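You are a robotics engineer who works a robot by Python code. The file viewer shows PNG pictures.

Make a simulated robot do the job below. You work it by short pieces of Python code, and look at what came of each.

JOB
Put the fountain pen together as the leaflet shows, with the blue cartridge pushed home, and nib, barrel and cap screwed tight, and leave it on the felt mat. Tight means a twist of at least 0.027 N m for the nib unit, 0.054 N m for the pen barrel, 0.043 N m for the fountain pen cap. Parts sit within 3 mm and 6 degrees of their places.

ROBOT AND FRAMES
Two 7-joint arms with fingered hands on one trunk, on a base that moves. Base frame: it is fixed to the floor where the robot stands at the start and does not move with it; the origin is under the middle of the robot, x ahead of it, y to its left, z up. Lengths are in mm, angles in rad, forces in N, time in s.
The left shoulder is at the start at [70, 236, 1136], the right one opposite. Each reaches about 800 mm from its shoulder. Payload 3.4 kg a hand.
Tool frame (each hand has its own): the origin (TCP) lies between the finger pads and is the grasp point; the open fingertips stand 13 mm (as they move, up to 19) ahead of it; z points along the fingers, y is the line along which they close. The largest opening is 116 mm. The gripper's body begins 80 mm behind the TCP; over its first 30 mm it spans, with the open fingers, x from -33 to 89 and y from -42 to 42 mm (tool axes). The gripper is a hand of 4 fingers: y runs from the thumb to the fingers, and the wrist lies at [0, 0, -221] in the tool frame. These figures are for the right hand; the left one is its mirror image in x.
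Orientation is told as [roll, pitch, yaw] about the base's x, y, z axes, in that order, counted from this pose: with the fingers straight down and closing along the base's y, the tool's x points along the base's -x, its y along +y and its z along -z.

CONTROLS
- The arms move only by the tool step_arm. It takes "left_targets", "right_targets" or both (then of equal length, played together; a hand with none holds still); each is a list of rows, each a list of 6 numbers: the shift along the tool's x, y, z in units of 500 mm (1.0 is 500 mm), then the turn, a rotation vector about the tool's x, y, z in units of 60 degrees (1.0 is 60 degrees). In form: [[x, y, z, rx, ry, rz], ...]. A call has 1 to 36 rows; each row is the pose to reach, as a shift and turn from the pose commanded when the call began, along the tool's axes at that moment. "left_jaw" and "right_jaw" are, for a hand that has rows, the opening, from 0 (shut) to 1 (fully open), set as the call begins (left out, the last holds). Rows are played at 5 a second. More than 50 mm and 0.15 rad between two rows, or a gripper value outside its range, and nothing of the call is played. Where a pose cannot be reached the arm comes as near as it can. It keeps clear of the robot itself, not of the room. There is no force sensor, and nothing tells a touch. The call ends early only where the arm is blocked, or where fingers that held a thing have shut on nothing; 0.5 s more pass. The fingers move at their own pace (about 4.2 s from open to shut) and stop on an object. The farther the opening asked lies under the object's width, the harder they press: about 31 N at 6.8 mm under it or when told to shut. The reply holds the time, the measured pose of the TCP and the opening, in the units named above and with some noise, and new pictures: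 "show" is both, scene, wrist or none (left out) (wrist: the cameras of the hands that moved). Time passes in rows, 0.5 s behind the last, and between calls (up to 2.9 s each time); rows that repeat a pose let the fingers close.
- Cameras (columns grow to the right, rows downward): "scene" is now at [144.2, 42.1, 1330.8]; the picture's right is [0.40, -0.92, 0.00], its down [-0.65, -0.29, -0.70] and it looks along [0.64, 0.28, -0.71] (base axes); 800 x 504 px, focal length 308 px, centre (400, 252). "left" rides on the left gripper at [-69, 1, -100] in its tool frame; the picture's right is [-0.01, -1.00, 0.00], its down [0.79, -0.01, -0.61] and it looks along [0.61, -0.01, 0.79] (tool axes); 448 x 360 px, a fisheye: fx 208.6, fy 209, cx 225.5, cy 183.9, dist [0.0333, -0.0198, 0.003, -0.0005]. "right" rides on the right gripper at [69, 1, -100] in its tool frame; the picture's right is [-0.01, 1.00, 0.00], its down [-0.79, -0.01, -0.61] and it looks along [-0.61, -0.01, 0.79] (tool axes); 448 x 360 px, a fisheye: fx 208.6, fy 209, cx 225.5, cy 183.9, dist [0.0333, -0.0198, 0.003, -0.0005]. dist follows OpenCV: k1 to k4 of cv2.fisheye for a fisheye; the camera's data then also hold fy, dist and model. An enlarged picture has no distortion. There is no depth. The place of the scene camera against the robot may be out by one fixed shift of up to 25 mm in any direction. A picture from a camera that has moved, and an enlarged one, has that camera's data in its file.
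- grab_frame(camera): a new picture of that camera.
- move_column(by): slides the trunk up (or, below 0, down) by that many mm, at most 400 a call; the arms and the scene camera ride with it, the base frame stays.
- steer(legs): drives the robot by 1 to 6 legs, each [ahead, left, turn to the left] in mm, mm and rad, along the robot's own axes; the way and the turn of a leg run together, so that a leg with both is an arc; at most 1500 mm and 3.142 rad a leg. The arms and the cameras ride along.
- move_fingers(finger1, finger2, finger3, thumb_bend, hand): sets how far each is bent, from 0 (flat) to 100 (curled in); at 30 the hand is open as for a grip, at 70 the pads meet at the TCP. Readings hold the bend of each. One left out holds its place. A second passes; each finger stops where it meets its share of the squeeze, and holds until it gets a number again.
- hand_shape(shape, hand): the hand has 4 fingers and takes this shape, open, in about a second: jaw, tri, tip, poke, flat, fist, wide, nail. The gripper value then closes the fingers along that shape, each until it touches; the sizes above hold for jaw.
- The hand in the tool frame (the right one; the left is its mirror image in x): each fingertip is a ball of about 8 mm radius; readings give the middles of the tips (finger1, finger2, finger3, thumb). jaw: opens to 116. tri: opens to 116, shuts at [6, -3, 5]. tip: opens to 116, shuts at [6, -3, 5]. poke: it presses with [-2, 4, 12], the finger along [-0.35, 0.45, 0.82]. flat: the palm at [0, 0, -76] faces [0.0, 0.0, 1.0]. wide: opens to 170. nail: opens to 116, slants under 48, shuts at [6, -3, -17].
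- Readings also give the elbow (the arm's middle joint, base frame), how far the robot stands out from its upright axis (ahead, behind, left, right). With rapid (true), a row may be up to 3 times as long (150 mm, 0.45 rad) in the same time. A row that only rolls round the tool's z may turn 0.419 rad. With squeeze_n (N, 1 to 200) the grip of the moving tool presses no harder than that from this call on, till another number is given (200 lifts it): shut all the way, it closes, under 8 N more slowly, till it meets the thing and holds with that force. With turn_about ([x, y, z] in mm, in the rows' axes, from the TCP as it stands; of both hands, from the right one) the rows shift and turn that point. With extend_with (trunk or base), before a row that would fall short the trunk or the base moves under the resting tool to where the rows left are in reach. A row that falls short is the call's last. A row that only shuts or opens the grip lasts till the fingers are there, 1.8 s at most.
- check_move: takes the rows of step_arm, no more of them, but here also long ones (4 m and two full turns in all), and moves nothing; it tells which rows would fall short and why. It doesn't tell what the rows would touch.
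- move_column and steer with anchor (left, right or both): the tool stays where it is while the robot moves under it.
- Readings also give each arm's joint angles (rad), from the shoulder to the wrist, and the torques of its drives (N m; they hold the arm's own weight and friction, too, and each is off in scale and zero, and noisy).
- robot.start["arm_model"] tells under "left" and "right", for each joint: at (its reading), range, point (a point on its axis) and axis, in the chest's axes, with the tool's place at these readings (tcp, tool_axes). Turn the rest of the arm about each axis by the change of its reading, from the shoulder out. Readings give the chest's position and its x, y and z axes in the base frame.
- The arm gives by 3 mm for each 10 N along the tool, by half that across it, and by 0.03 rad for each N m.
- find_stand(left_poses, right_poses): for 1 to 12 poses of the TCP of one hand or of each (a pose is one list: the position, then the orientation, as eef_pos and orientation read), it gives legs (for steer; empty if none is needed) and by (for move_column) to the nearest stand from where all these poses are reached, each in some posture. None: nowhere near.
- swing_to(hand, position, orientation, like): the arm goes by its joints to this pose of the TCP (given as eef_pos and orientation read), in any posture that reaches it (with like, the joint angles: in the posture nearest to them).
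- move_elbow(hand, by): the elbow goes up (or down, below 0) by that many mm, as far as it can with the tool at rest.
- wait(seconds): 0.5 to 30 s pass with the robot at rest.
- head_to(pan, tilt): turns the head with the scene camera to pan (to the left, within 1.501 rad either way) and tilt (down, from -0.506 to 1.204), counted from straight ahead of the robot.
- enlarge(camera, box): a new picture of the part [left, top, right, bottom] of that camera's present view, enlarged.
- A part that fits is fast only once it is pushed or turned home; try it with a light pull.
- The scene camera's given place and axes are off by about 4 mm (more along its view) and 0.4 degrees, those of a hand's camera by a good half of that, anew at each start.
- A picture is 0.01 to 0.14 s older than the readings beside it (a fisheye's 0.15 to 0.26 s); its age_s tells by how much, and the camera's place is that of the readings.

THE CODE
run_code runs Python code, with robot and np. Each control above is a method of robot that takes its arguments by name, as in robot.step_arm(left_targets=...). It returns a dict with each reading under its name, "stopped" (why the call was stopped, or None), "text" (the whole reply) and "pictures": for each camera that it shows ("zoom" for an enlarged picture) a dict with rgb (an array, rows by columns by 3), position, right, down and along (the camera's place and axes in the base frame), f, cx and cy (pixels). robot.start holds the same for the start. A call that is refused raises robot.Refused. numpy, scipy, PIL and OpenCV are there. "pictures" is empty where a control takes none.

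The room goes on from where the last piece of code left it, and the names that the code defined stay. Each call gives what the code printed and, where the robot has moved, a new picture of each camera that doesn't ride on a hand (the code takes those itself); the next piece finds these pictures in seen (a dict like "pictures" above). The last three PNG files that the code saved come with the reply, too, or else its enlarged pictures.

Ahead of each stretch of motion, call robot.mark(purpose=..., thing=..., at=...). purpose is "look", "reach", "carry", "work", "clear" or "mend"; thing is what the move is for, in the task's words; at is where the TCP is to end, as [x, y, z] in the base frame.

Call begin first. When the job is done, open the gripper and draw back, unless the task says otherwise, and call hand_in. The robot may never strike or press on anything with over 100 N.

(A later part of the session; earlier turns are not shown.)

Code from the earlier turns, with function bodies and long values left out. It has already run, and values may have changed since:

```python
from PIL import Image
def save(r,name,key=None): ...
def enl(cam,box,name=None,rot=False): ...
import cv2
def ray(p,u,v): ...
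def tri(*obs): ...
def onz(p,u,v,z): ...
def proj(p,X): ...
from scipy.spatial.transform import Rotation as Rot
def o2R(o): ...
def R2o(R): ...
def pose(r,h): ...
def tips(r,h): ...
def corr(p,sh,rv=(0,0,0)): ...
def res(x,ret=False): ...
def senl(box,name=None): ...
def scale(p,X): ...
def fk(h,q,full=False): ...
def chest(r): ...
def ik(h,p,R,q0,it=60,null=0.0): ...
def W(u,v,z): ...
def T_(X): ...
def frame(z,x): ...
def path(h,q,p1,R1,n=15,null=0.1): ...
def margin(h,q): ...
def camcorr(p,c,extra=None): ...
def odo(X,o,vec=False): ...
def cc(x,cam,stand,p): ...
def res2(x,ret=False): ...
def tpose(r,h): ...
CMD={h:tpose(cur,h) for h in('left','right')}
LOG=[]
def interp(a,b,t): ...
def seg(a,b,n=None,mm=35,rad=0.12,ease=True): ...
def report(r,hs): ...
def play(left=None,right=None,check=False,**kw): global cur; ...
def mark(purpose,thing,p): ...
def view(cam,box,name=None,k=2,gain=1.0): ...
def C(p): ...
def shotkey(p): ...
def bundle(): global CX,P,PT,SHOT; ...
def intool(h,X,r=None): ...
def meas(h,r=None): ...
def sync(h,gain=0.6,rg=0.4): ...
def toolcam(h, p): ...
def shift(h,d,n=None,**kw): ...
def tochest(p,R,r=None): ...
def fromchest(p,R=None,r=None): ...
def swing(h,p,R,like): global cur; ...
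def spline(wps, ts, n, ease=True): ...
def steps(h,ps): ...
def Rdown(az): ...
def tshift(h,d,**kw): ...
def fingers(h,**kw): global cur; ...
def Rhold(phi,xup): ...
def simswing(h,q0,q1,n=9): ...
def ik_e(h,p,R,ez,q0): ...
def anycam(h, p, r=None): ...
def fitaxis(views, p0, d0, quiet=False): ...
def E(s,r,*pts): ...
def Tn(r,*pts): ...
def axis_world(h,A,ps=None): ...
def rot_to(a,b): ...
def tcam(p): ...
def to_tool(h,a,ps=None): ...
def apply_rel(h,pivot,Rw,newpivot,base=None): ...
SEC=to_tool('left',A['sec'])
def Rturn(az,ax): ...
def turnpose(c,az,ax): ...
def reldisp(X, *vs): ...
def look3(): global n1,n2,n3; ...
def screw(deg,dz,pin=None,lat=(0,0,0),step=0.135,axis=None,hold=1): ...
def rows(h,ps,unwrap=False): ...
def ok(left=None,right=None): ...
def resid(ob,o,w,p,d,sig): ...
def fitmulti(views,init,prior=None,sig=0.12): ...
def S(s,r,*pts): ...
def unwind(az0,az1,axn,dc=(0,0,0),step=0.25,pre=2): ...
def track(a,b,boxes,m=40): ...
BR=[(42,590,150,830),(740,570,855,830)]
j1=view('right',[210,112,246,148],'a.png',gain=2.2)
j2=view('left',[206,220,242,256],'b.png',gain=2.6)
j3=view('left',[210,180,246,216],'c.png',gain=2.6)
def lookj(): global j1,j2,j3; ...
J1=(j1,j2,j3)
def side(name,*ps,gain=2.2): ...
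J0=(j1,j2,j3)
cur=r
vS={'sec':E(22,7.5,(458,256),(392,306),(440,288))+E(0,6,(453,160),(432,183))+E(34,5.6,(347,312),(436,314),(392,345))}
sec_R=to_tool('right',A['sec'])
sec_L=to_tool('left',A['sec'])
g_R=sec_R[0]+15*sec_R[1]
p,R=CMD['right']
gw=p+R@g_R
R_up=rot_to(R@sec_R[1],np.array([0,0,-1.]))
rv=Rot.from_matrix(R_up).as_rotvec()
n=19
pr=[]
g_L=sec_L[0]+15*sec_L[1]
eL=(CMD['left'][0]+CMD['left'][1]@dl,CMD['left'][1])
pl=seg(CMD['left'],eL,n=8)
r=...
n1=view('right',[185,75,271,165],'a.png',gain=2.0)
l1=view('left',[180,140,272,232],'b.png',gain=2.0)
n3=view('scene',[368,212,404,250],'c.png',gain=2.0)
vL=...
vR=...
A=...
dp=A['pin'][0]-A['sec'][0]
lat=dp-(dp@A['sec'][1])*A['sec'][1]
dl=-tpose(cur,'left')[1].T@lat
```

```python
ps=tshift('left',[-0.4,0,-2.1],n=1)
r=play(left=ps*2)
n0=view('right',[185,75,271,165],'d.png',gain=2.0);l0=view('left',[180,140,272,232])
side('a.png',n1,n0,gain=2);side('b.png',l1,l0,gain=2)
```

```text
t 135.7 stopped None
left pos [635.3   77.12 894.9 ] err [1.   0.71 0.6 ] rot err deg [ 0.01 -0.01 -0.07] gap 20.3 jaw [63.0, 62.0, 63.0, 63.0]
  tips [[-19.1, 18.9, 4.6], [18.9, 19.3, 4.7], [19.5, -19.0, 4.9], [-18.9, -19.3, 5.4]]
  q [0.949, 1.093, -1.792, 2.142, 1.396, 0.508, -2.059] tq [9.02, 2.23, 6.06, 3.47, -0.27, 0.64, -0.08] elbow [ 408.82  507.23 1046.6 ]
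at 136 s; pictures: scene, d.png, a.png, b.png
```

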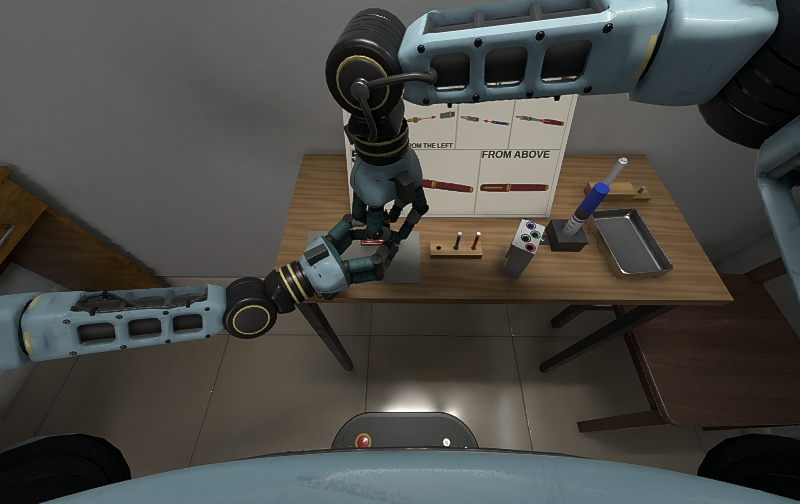

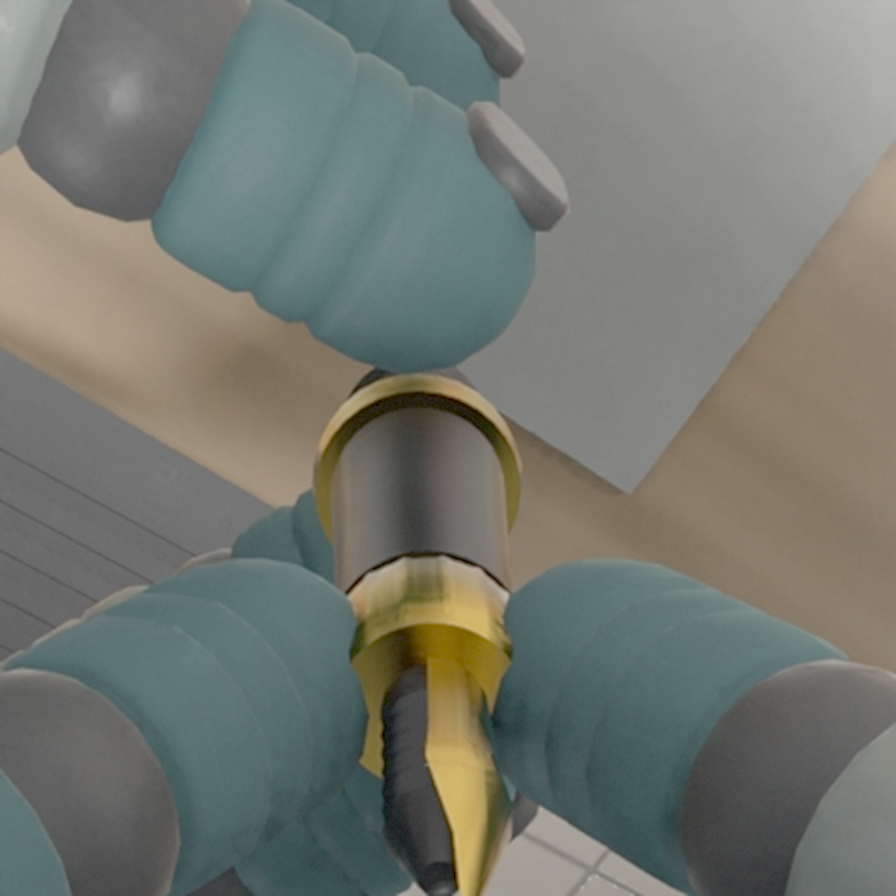

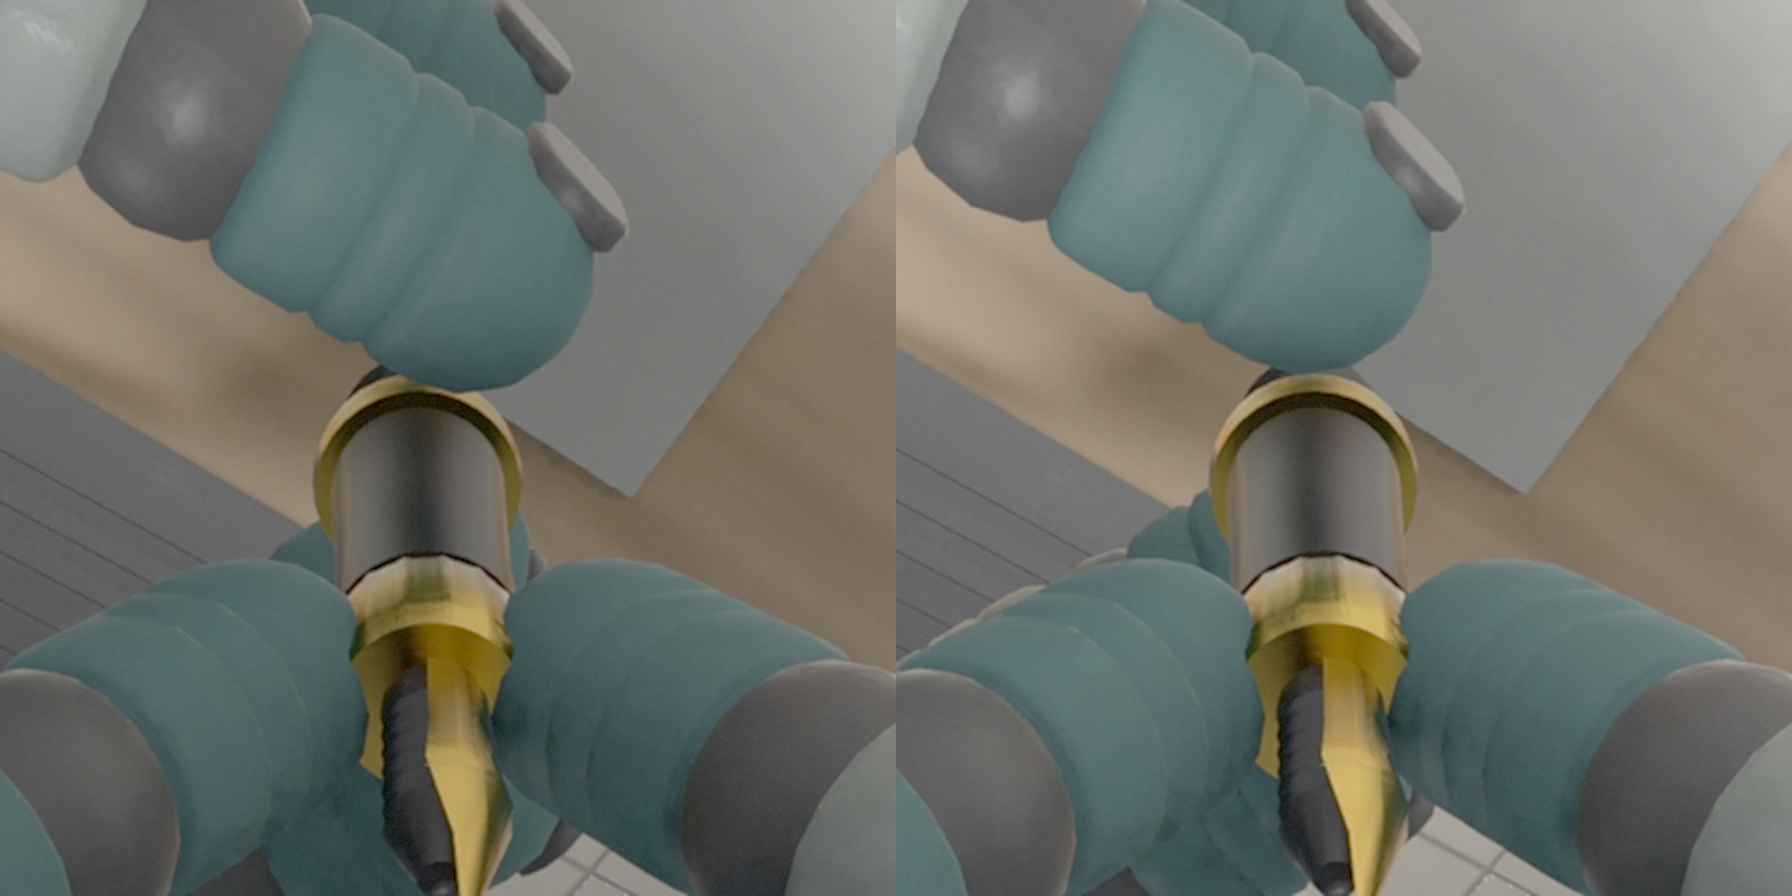

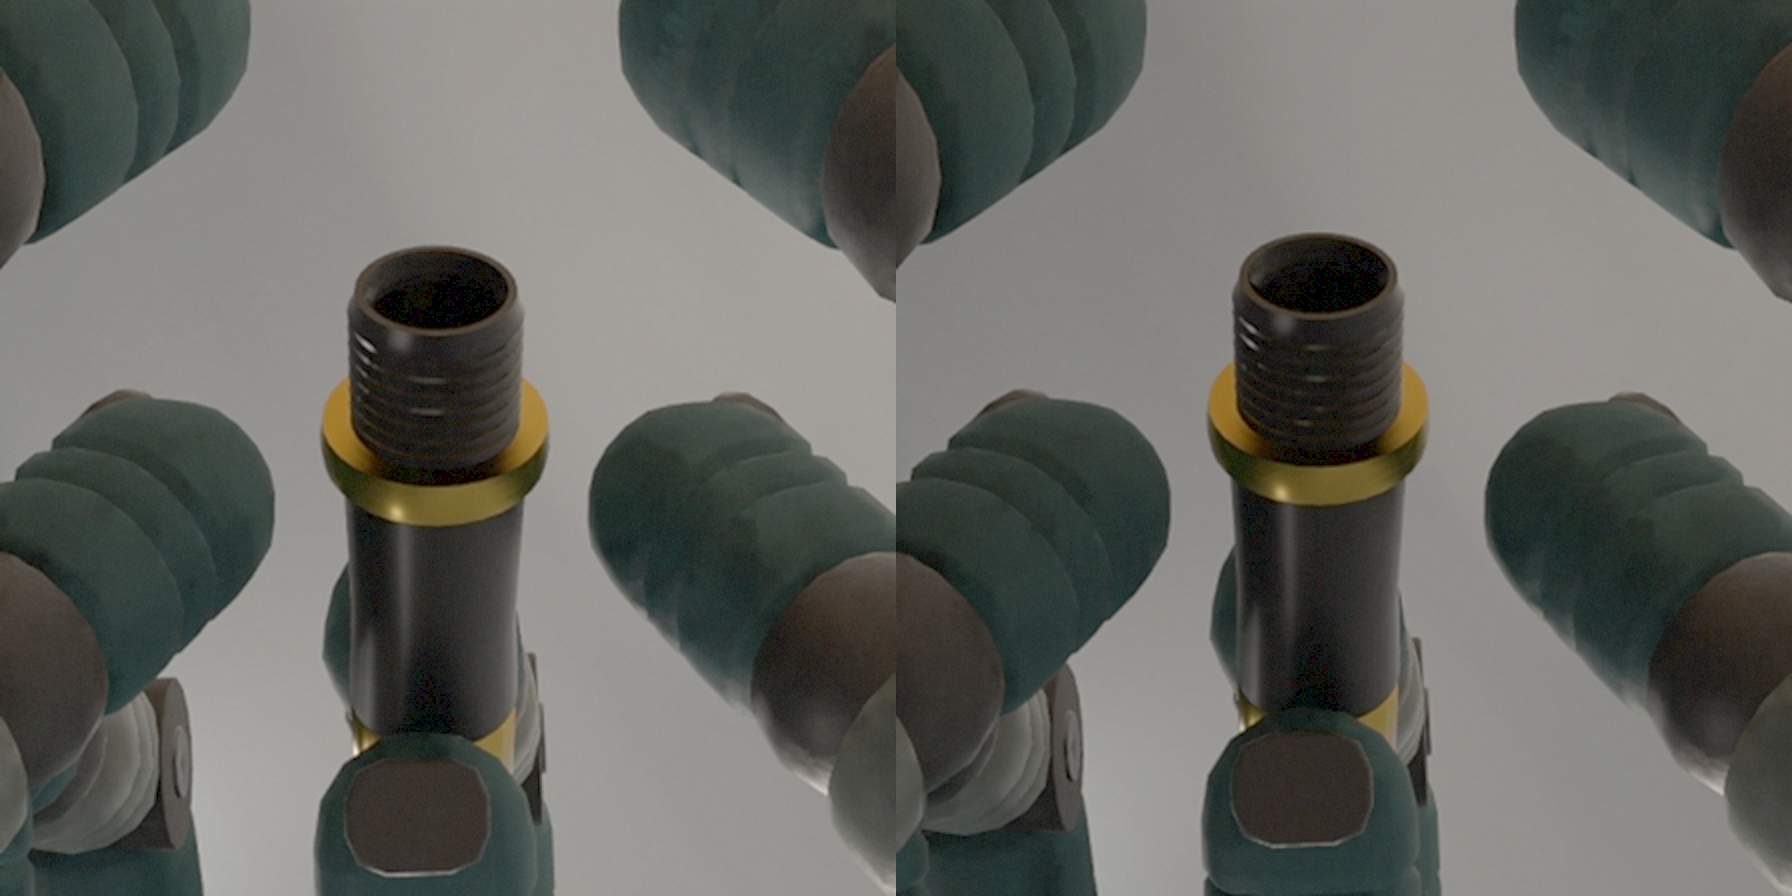

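```python
ps=tshift('left',[0,0.6,1.4],n=1)
r=play(left=ps*2)
n0=view('right',[185,75,271,165],'d.png',gain=2.0);l0=view('left',[180,140,272,232],'b.png',gain=2)
print(track(n1,n0,[(500,110,640,260)],m=100))
```

```text
t 136.7 stopped None
left pos [634.6   74.92 894.9 ] err [0.04 0.01 0.6 ] rot err deg [ 0.06 -0.04 -0.07] gap 20.6 jaw [63.0, 62.0, 63.0, 63.0]
  tips [[-19.1, 18.9, 4.6], [18.9, 19.3, 4.7], [19.5, -19.0, 4.9], [-18.9, -19.3, 5.4]]
  q [0.948, 1.089, -1.791, 2.142, 1.4, 0.508, -2.065] tq [8.63, 2.2, 6.1, 3.3, -0.29, 0.65, -0.07] elbow [ 409.03  507.29 1042.3 ]
[(-42, -7, 0.91)]
at 137 s; pictures: scene, d.png, b.png
```

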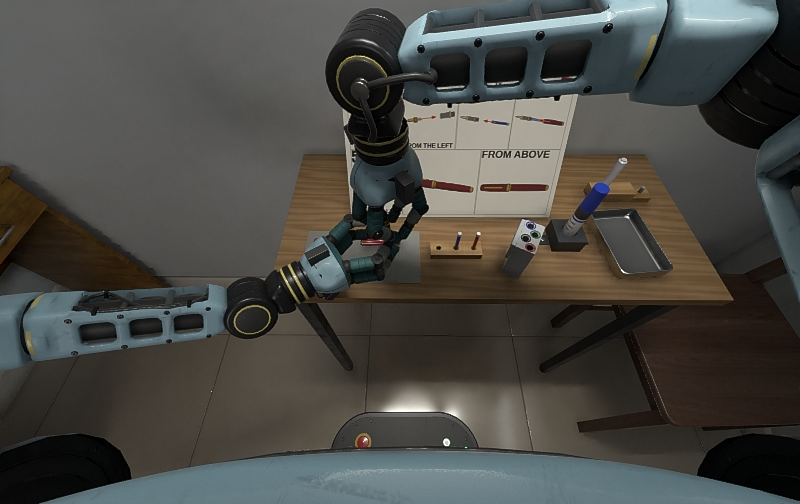

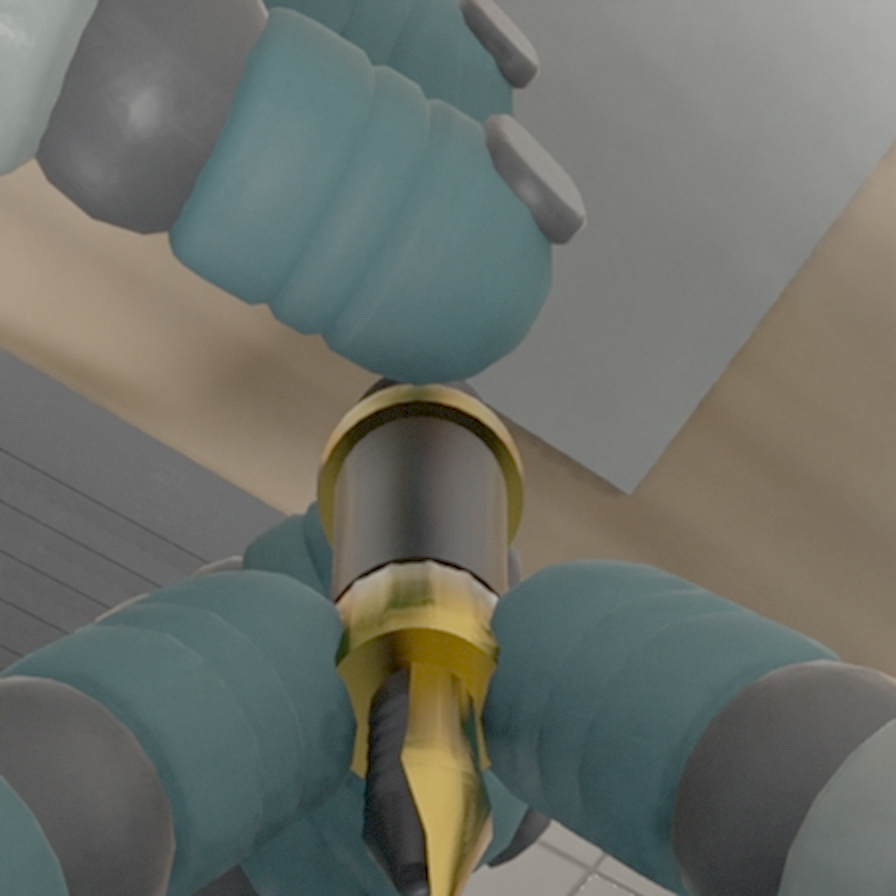

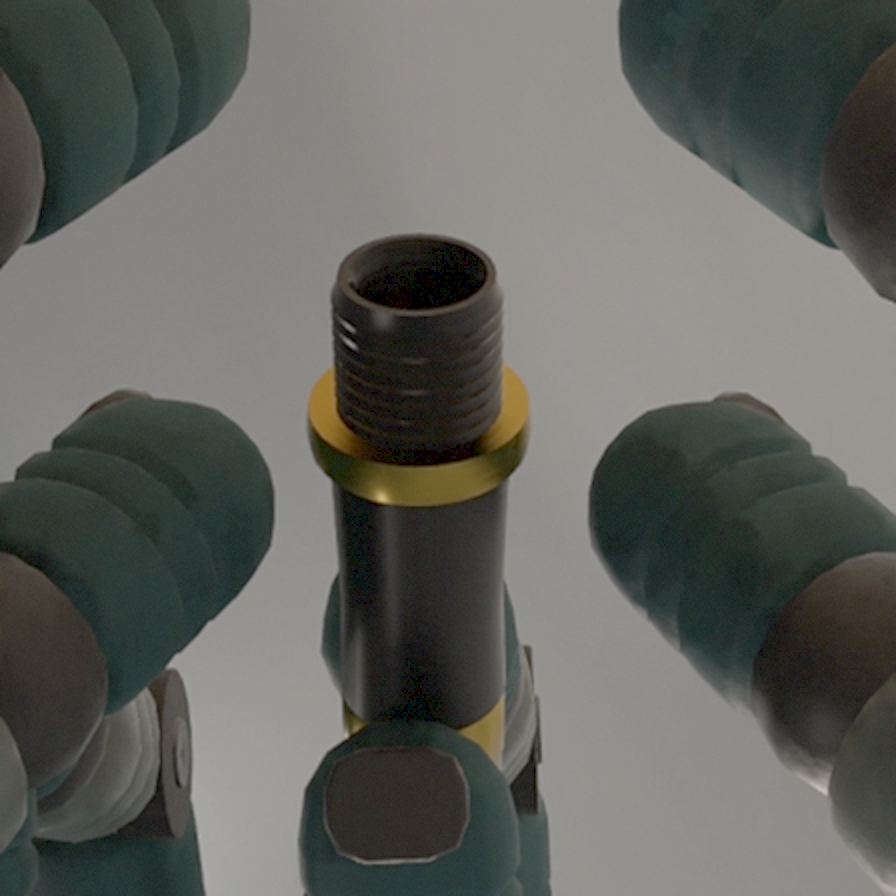

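```python
r=play(left=[CMD['left']],left_jaw=0,squeeze_n=200);report(r,['right'])
n1=view('right',[190,95,266,170],'a.png',gain=2.0);l1=view('left',[190,160,262,232],'b.png',gain=2)
```

```text
t 138.1 stopped None
left pos [634.79  74.88 894.9 ] err [ 0.23 -0.03  0.6 ] rot err deg [-0.01  0.04 -0.07] gap 0.0 jaw [70.0, 67.0, 68.0, 70.0]
  tips [[-19.0, 6.4, 4.9], [18.9, 13.1, 5.2], [18.6, -11.0, 4.9], [-19.2, -3.9, 3.3]]
  q [0.948, 1.087, -1.791, 2.142, 1.401, 0.506, -2.065] tq [8.82, 2.32, 5.95, 3.51, -0.28, 0.62, -0.09] elbow [ 409.03  507.29 1042.3 ]
t 138.1 stopped None
right pos [620.78  59.99 939.2 ] err [-1.16 -0.93  0.01] rot err deg [-0.11  0.04  0.16] gap 6.7 tip [69.0, 72.0, 72.0, 67.0]
  tips [[19.2, 9.9, 3.8], [-19.1, 5.3, 3.1], [-19.2, -4.7, 1.5], [18.0, -13.0, 4.2]]
  q [1.836, 0.197, -1.766, 1.662, -1.285, 1.475, -0.731] tq [12.01, 2.57, 6.62, -1.94, -0.19, 0.15, -0.02] elbow [ 556.76 -219.06 1201.6 ]
at 138 s; pictures: scene, a.png, b.png
```

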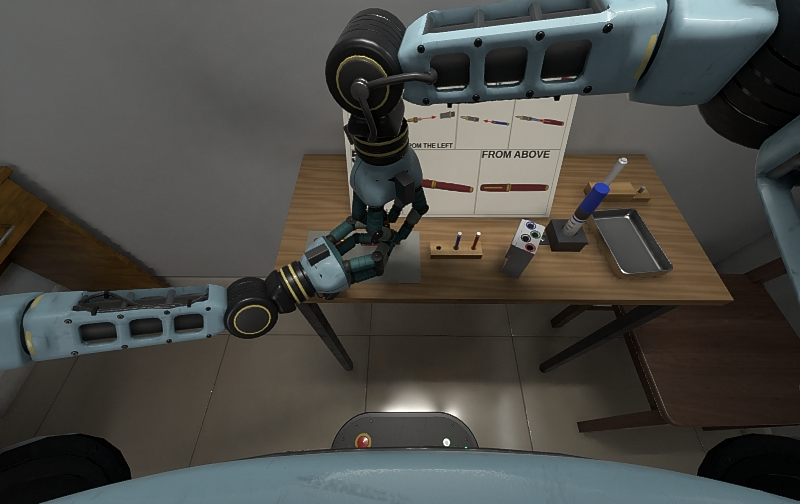

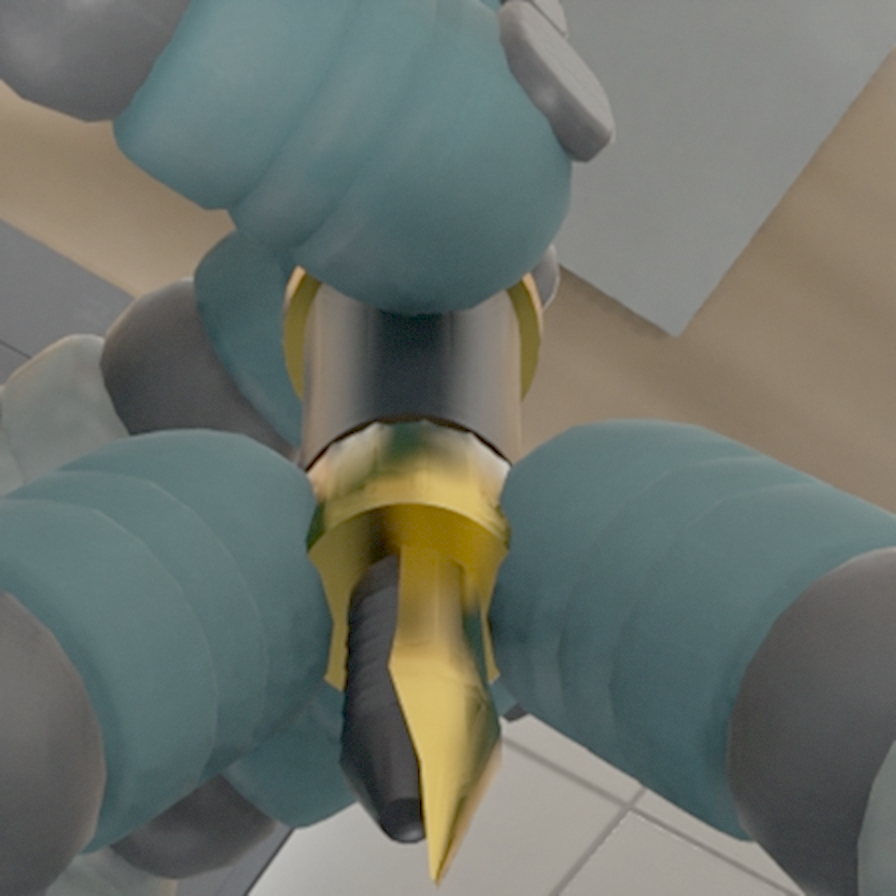

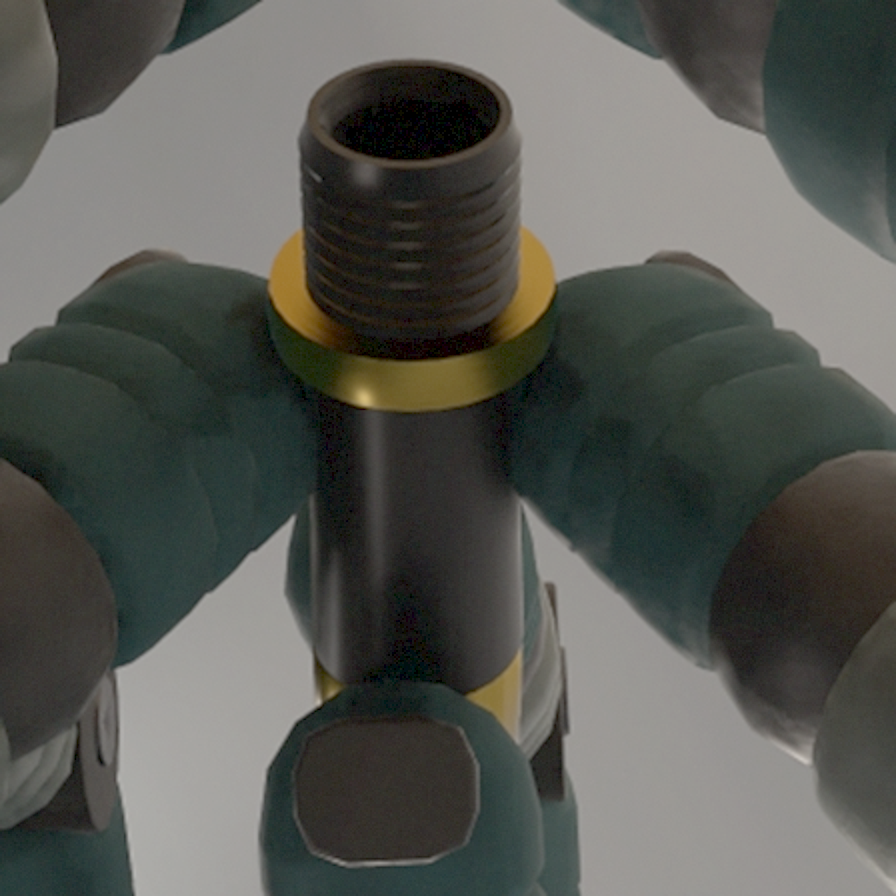

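```python
ax=np.array([0,0,1.]);pin=np.array([19.3,-1.1,4])
refR,refL=n1,l1;BL=[(85,235,215,300),(625,235,760,300)]
ps=[CMD['right']]+screw(35,0.0,pin=pin,step=0.1);mark('work','nib unit',ps[-1][0])
r=play(right=ps);report(r,['left'])
n1=view('right',[190,95,266,170]);l1=view('left',[190,160,262,232])
print(track(refL,l1,BL),track(refR,n1,BR));side('a.png',refR,n1,gain=2);side('b.png',refL,l1,gain=2)
```

```text
t 140.2 stopped None
right pos [619.61  72.56 940.  ] err [1.27 0.79 0.81] rot err deg [-0.07  0.09  0.21] gap 6.7 tip [69.0, 72.0, 72.0, 67.0]
  tips [[19.2, 9.9, 3.8], [-19.1, 5.3, 3.1], [-19.2, -4.7, 1.5], [18.0, -13.0, 4.2]]
  q [1.871, 0.175, -1.805, 1.637, -1.216, 1.412, -0.147] tq [11.94, 2.14, 6.56, -2.79, -0.09, 0.04, 0.08] elbow [ 554.66 -212.03 1209.9 ]
t 140.2 stopped None
left pos [634.87  74.76 895.2 ] err [ 0.31 -0.15  0.9 ] rot err deg [ 0.01 -0.01 -0.07] gap 1.3 jaw [70.0, 68.0, 67.0, 71.0]
  tips [[-18.5, 8.1, 4.1], [18.7, 12.3, 3.9], [19.3, -12.1, 5.4], [-19.0, -5.4, 4.4]]
  q [0.949, 1.089, -1.789, 2.142, 1.403, 0.506, -2.065] tq [9.05, 2.91, 6.4, 3.86, -0.28, 0.71, -0.12] elbow [ 409.03  507.29 1042.3 ]
[(18, 3, 0.93), (19, -11, 0.95)] [(0, 3, 0.96), (-1, 1, 0.91)]
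at 140 s; pictures: scene, a.png, b.png
```

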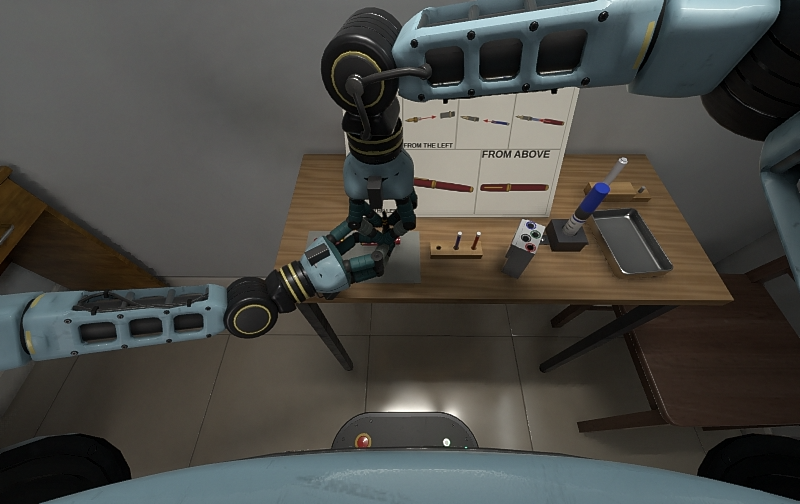

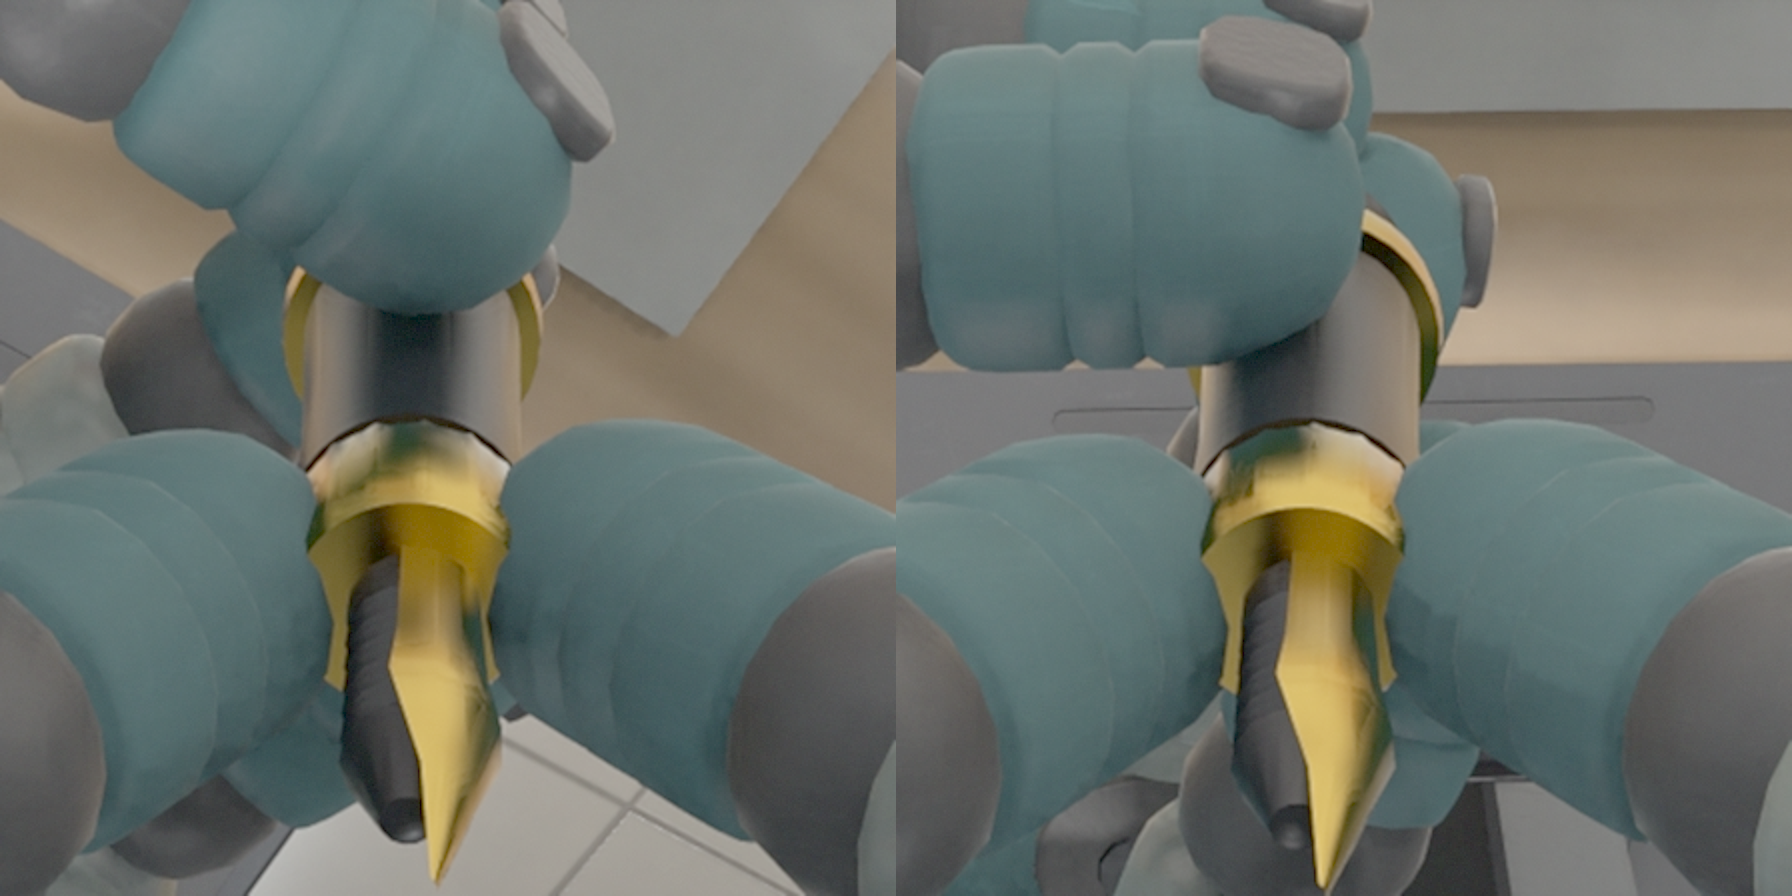

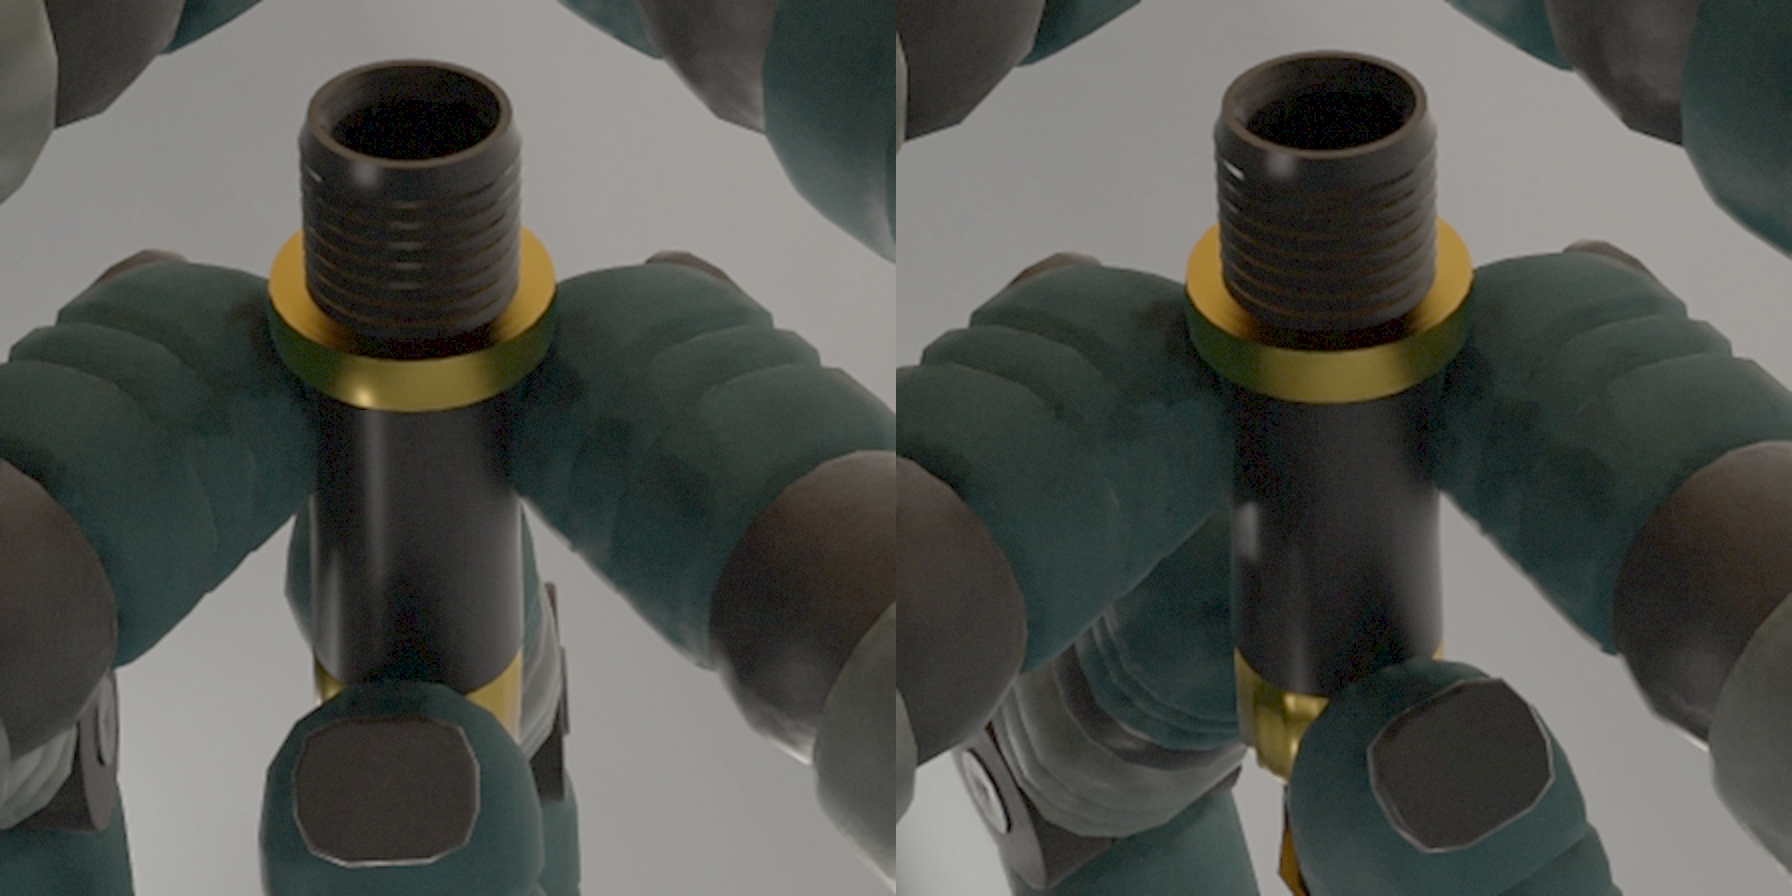

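```python
J2=(j1,j2,j3)
j1=view('right',[210,112,246,148])
def crop(p,box,k=3,gain=2.4):
    a=p['rgb'][box[1]:box[3],box[0]:box[2]];a=cv2.resize(a,None,fx=k,fy=k,interpolation=cv2.INTER_CUBIC);return (255*(a/255.)**(1/gain)).astype(np.uint8)
Image.fromarray(np.vstack([crop(p,(240,385,600,475)) for p in (J1[0],J0[0],J2[0],j1)])).save('a.png')
j3=view('left',[206,160,242,196],'c.png',gain=2.6)
for r_ in LOG[-16:]: print(r_['clock'],r_['right_joint torques'][4:],r_['left_joint torques'][4:])
```

```text
105.2 [-0.14, 0.03, -0.01] [-0.18, 0.54, -0.1]
109.6 [0.03, -0.09, 0.05] [-0.29, 0.72, -0.03]
112.1 [-0.05, -0.19, 0.05] [-0.32, 0.64, -0.1]
113.4 [-0.21, -0.18, 0.05] [-0.38, 0.72, -0.08]
115.4 [-0.29, 0.25, 0.03] [-0.28, 0.77, -0.08]
117.4 [-0.2, 0.03, 0.05] [-0.33, 0.79, -0.09]
121.9 [-0.03, 0.1, 0.02] [-0.33, 0.65, -0.06]
123.5 [-0.05, -0.02, 0.08] [-0.28, 0.57, -0.07]
126.3 [-0.41, -0.25, -0.04] [-0.39, 0.47, -0.12]
128.1 [-0.07, -0.04, 0.01] [-0.21, 0.72, -0.09]
129.2 [-0.2, 0.06, 0.11] [-0.33, 0.69, -0.02]
134.7 [-0.03, 0.21, 0.1] [-0.3, 0.64, -0.07]
135.7 [-0.07, 0.05, 0.02] [-0.27, 0.64, -0.08]
136.7 [-0.07, 0.11, 0.02] [-0.29, 0.65, -0.07]
138.1 [-0.19, 0.15, -0.02] [-0.28, 0.62, -0.09]
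140.2 [-0.09, 0.04, 0.08] [-0.28, 0.71, -0.12]
at 140 s; pictures: a.png, c.png
```

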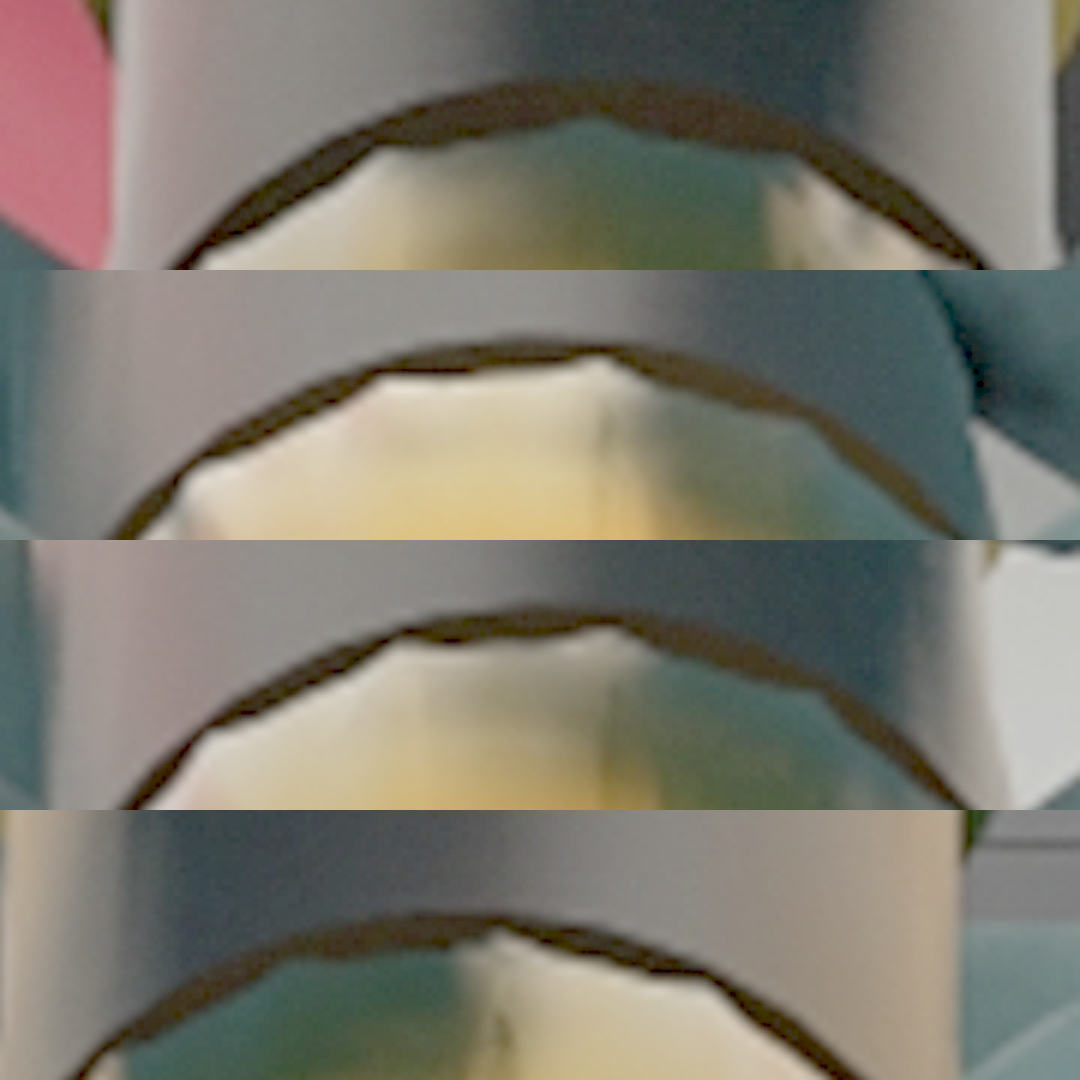

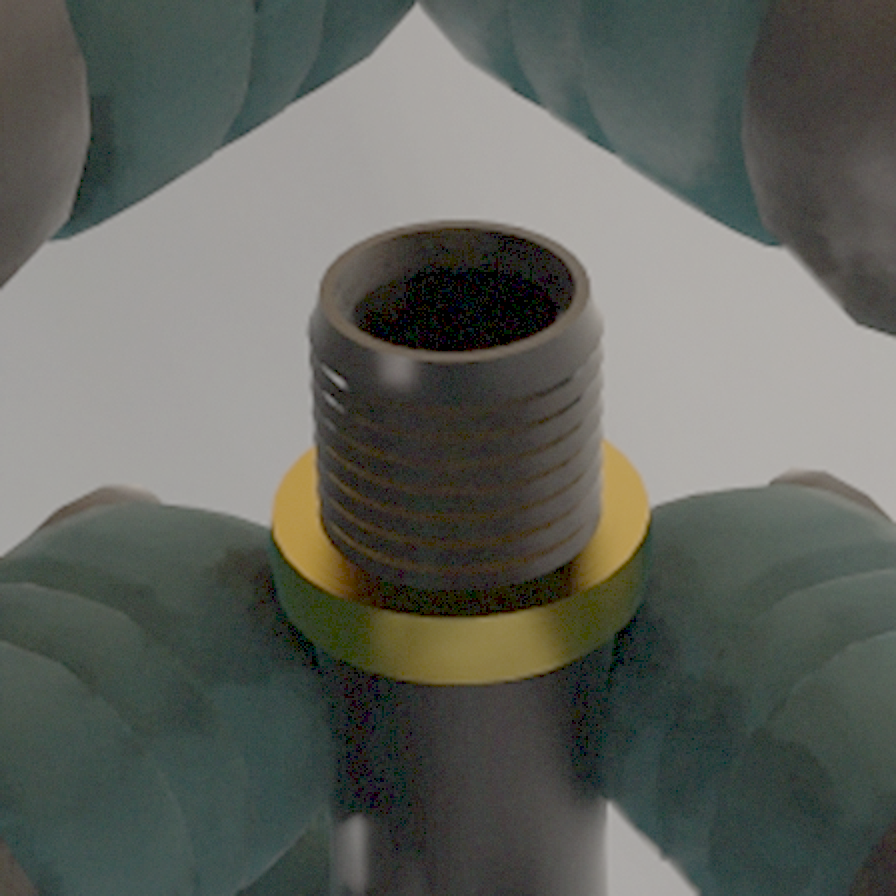

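```python
refL2=l1;refR2=n1
mark('work','grip section',CMD['left'][0])
r=fingers('left',finger1=58,thumb_bend=58,finger2=72,finger3=72);report(r,['right'])
n1=view('right',[190,95,266,170]);l1=view('left',[190,160,262,232])
print(track(refL,l1,BL),track(refR,n1,BR));side('a.png',refR2,n1,gain=2);side('b.png',refL2,l1,gain=2)
```

```text
t 141.0 stopped None
left pos [634.8   74.46 895.1 ] err [ 0.24 -0.44  0.8 ] rot err deg [ 0.   -0.01 -0.13] gap 37.9 fingers [58.0, 68.0, 67.0, 57.0]
  tips [[-19.8, 25.7, 4.3], [19.0, 10.0, 5.2], [18.7, -12.0, 5.7], [-18.8, -27.1, 4.9]]
  q [0.948, 1.087, -1.789, 2.142, 1.403, 0.504, -2.066] tq [9.55, 2.45, 6.03, 3.28, -0.28, 0.68, -0.05] elbow [ 407.23  507.49 1042.7 ]
t 141.0 stopped None
right pos [619.61  72.56 940.  ] err [1.27 0.79 0.81] rot err deg [-0.07  0.09  0.33] gap 6.6 tip [69.0, 72.0, 72.0, 67.0]
  tips [[19.2, 9.9, 3.8], [-19.1, 5.3, 3.1], [-19.2, -4.7, 1.5], [18.5, -12.2, 4.2]]
  q [1.871, 0.175, -1.803, 1.637, -1.216, 1.412, -0.148] tq [11.48, 3.29, 6.26, -2.85, -0.1, 0.26, 0.07] elbow [ 554.66 -212.03 1209.9 ]
[(40, -6, 0.92), (22, -6, 0.95)] [(0, 2, 0.95), (0, 0, 0.92)]
at 141 s; pictures: scene, a.png, b.png
```

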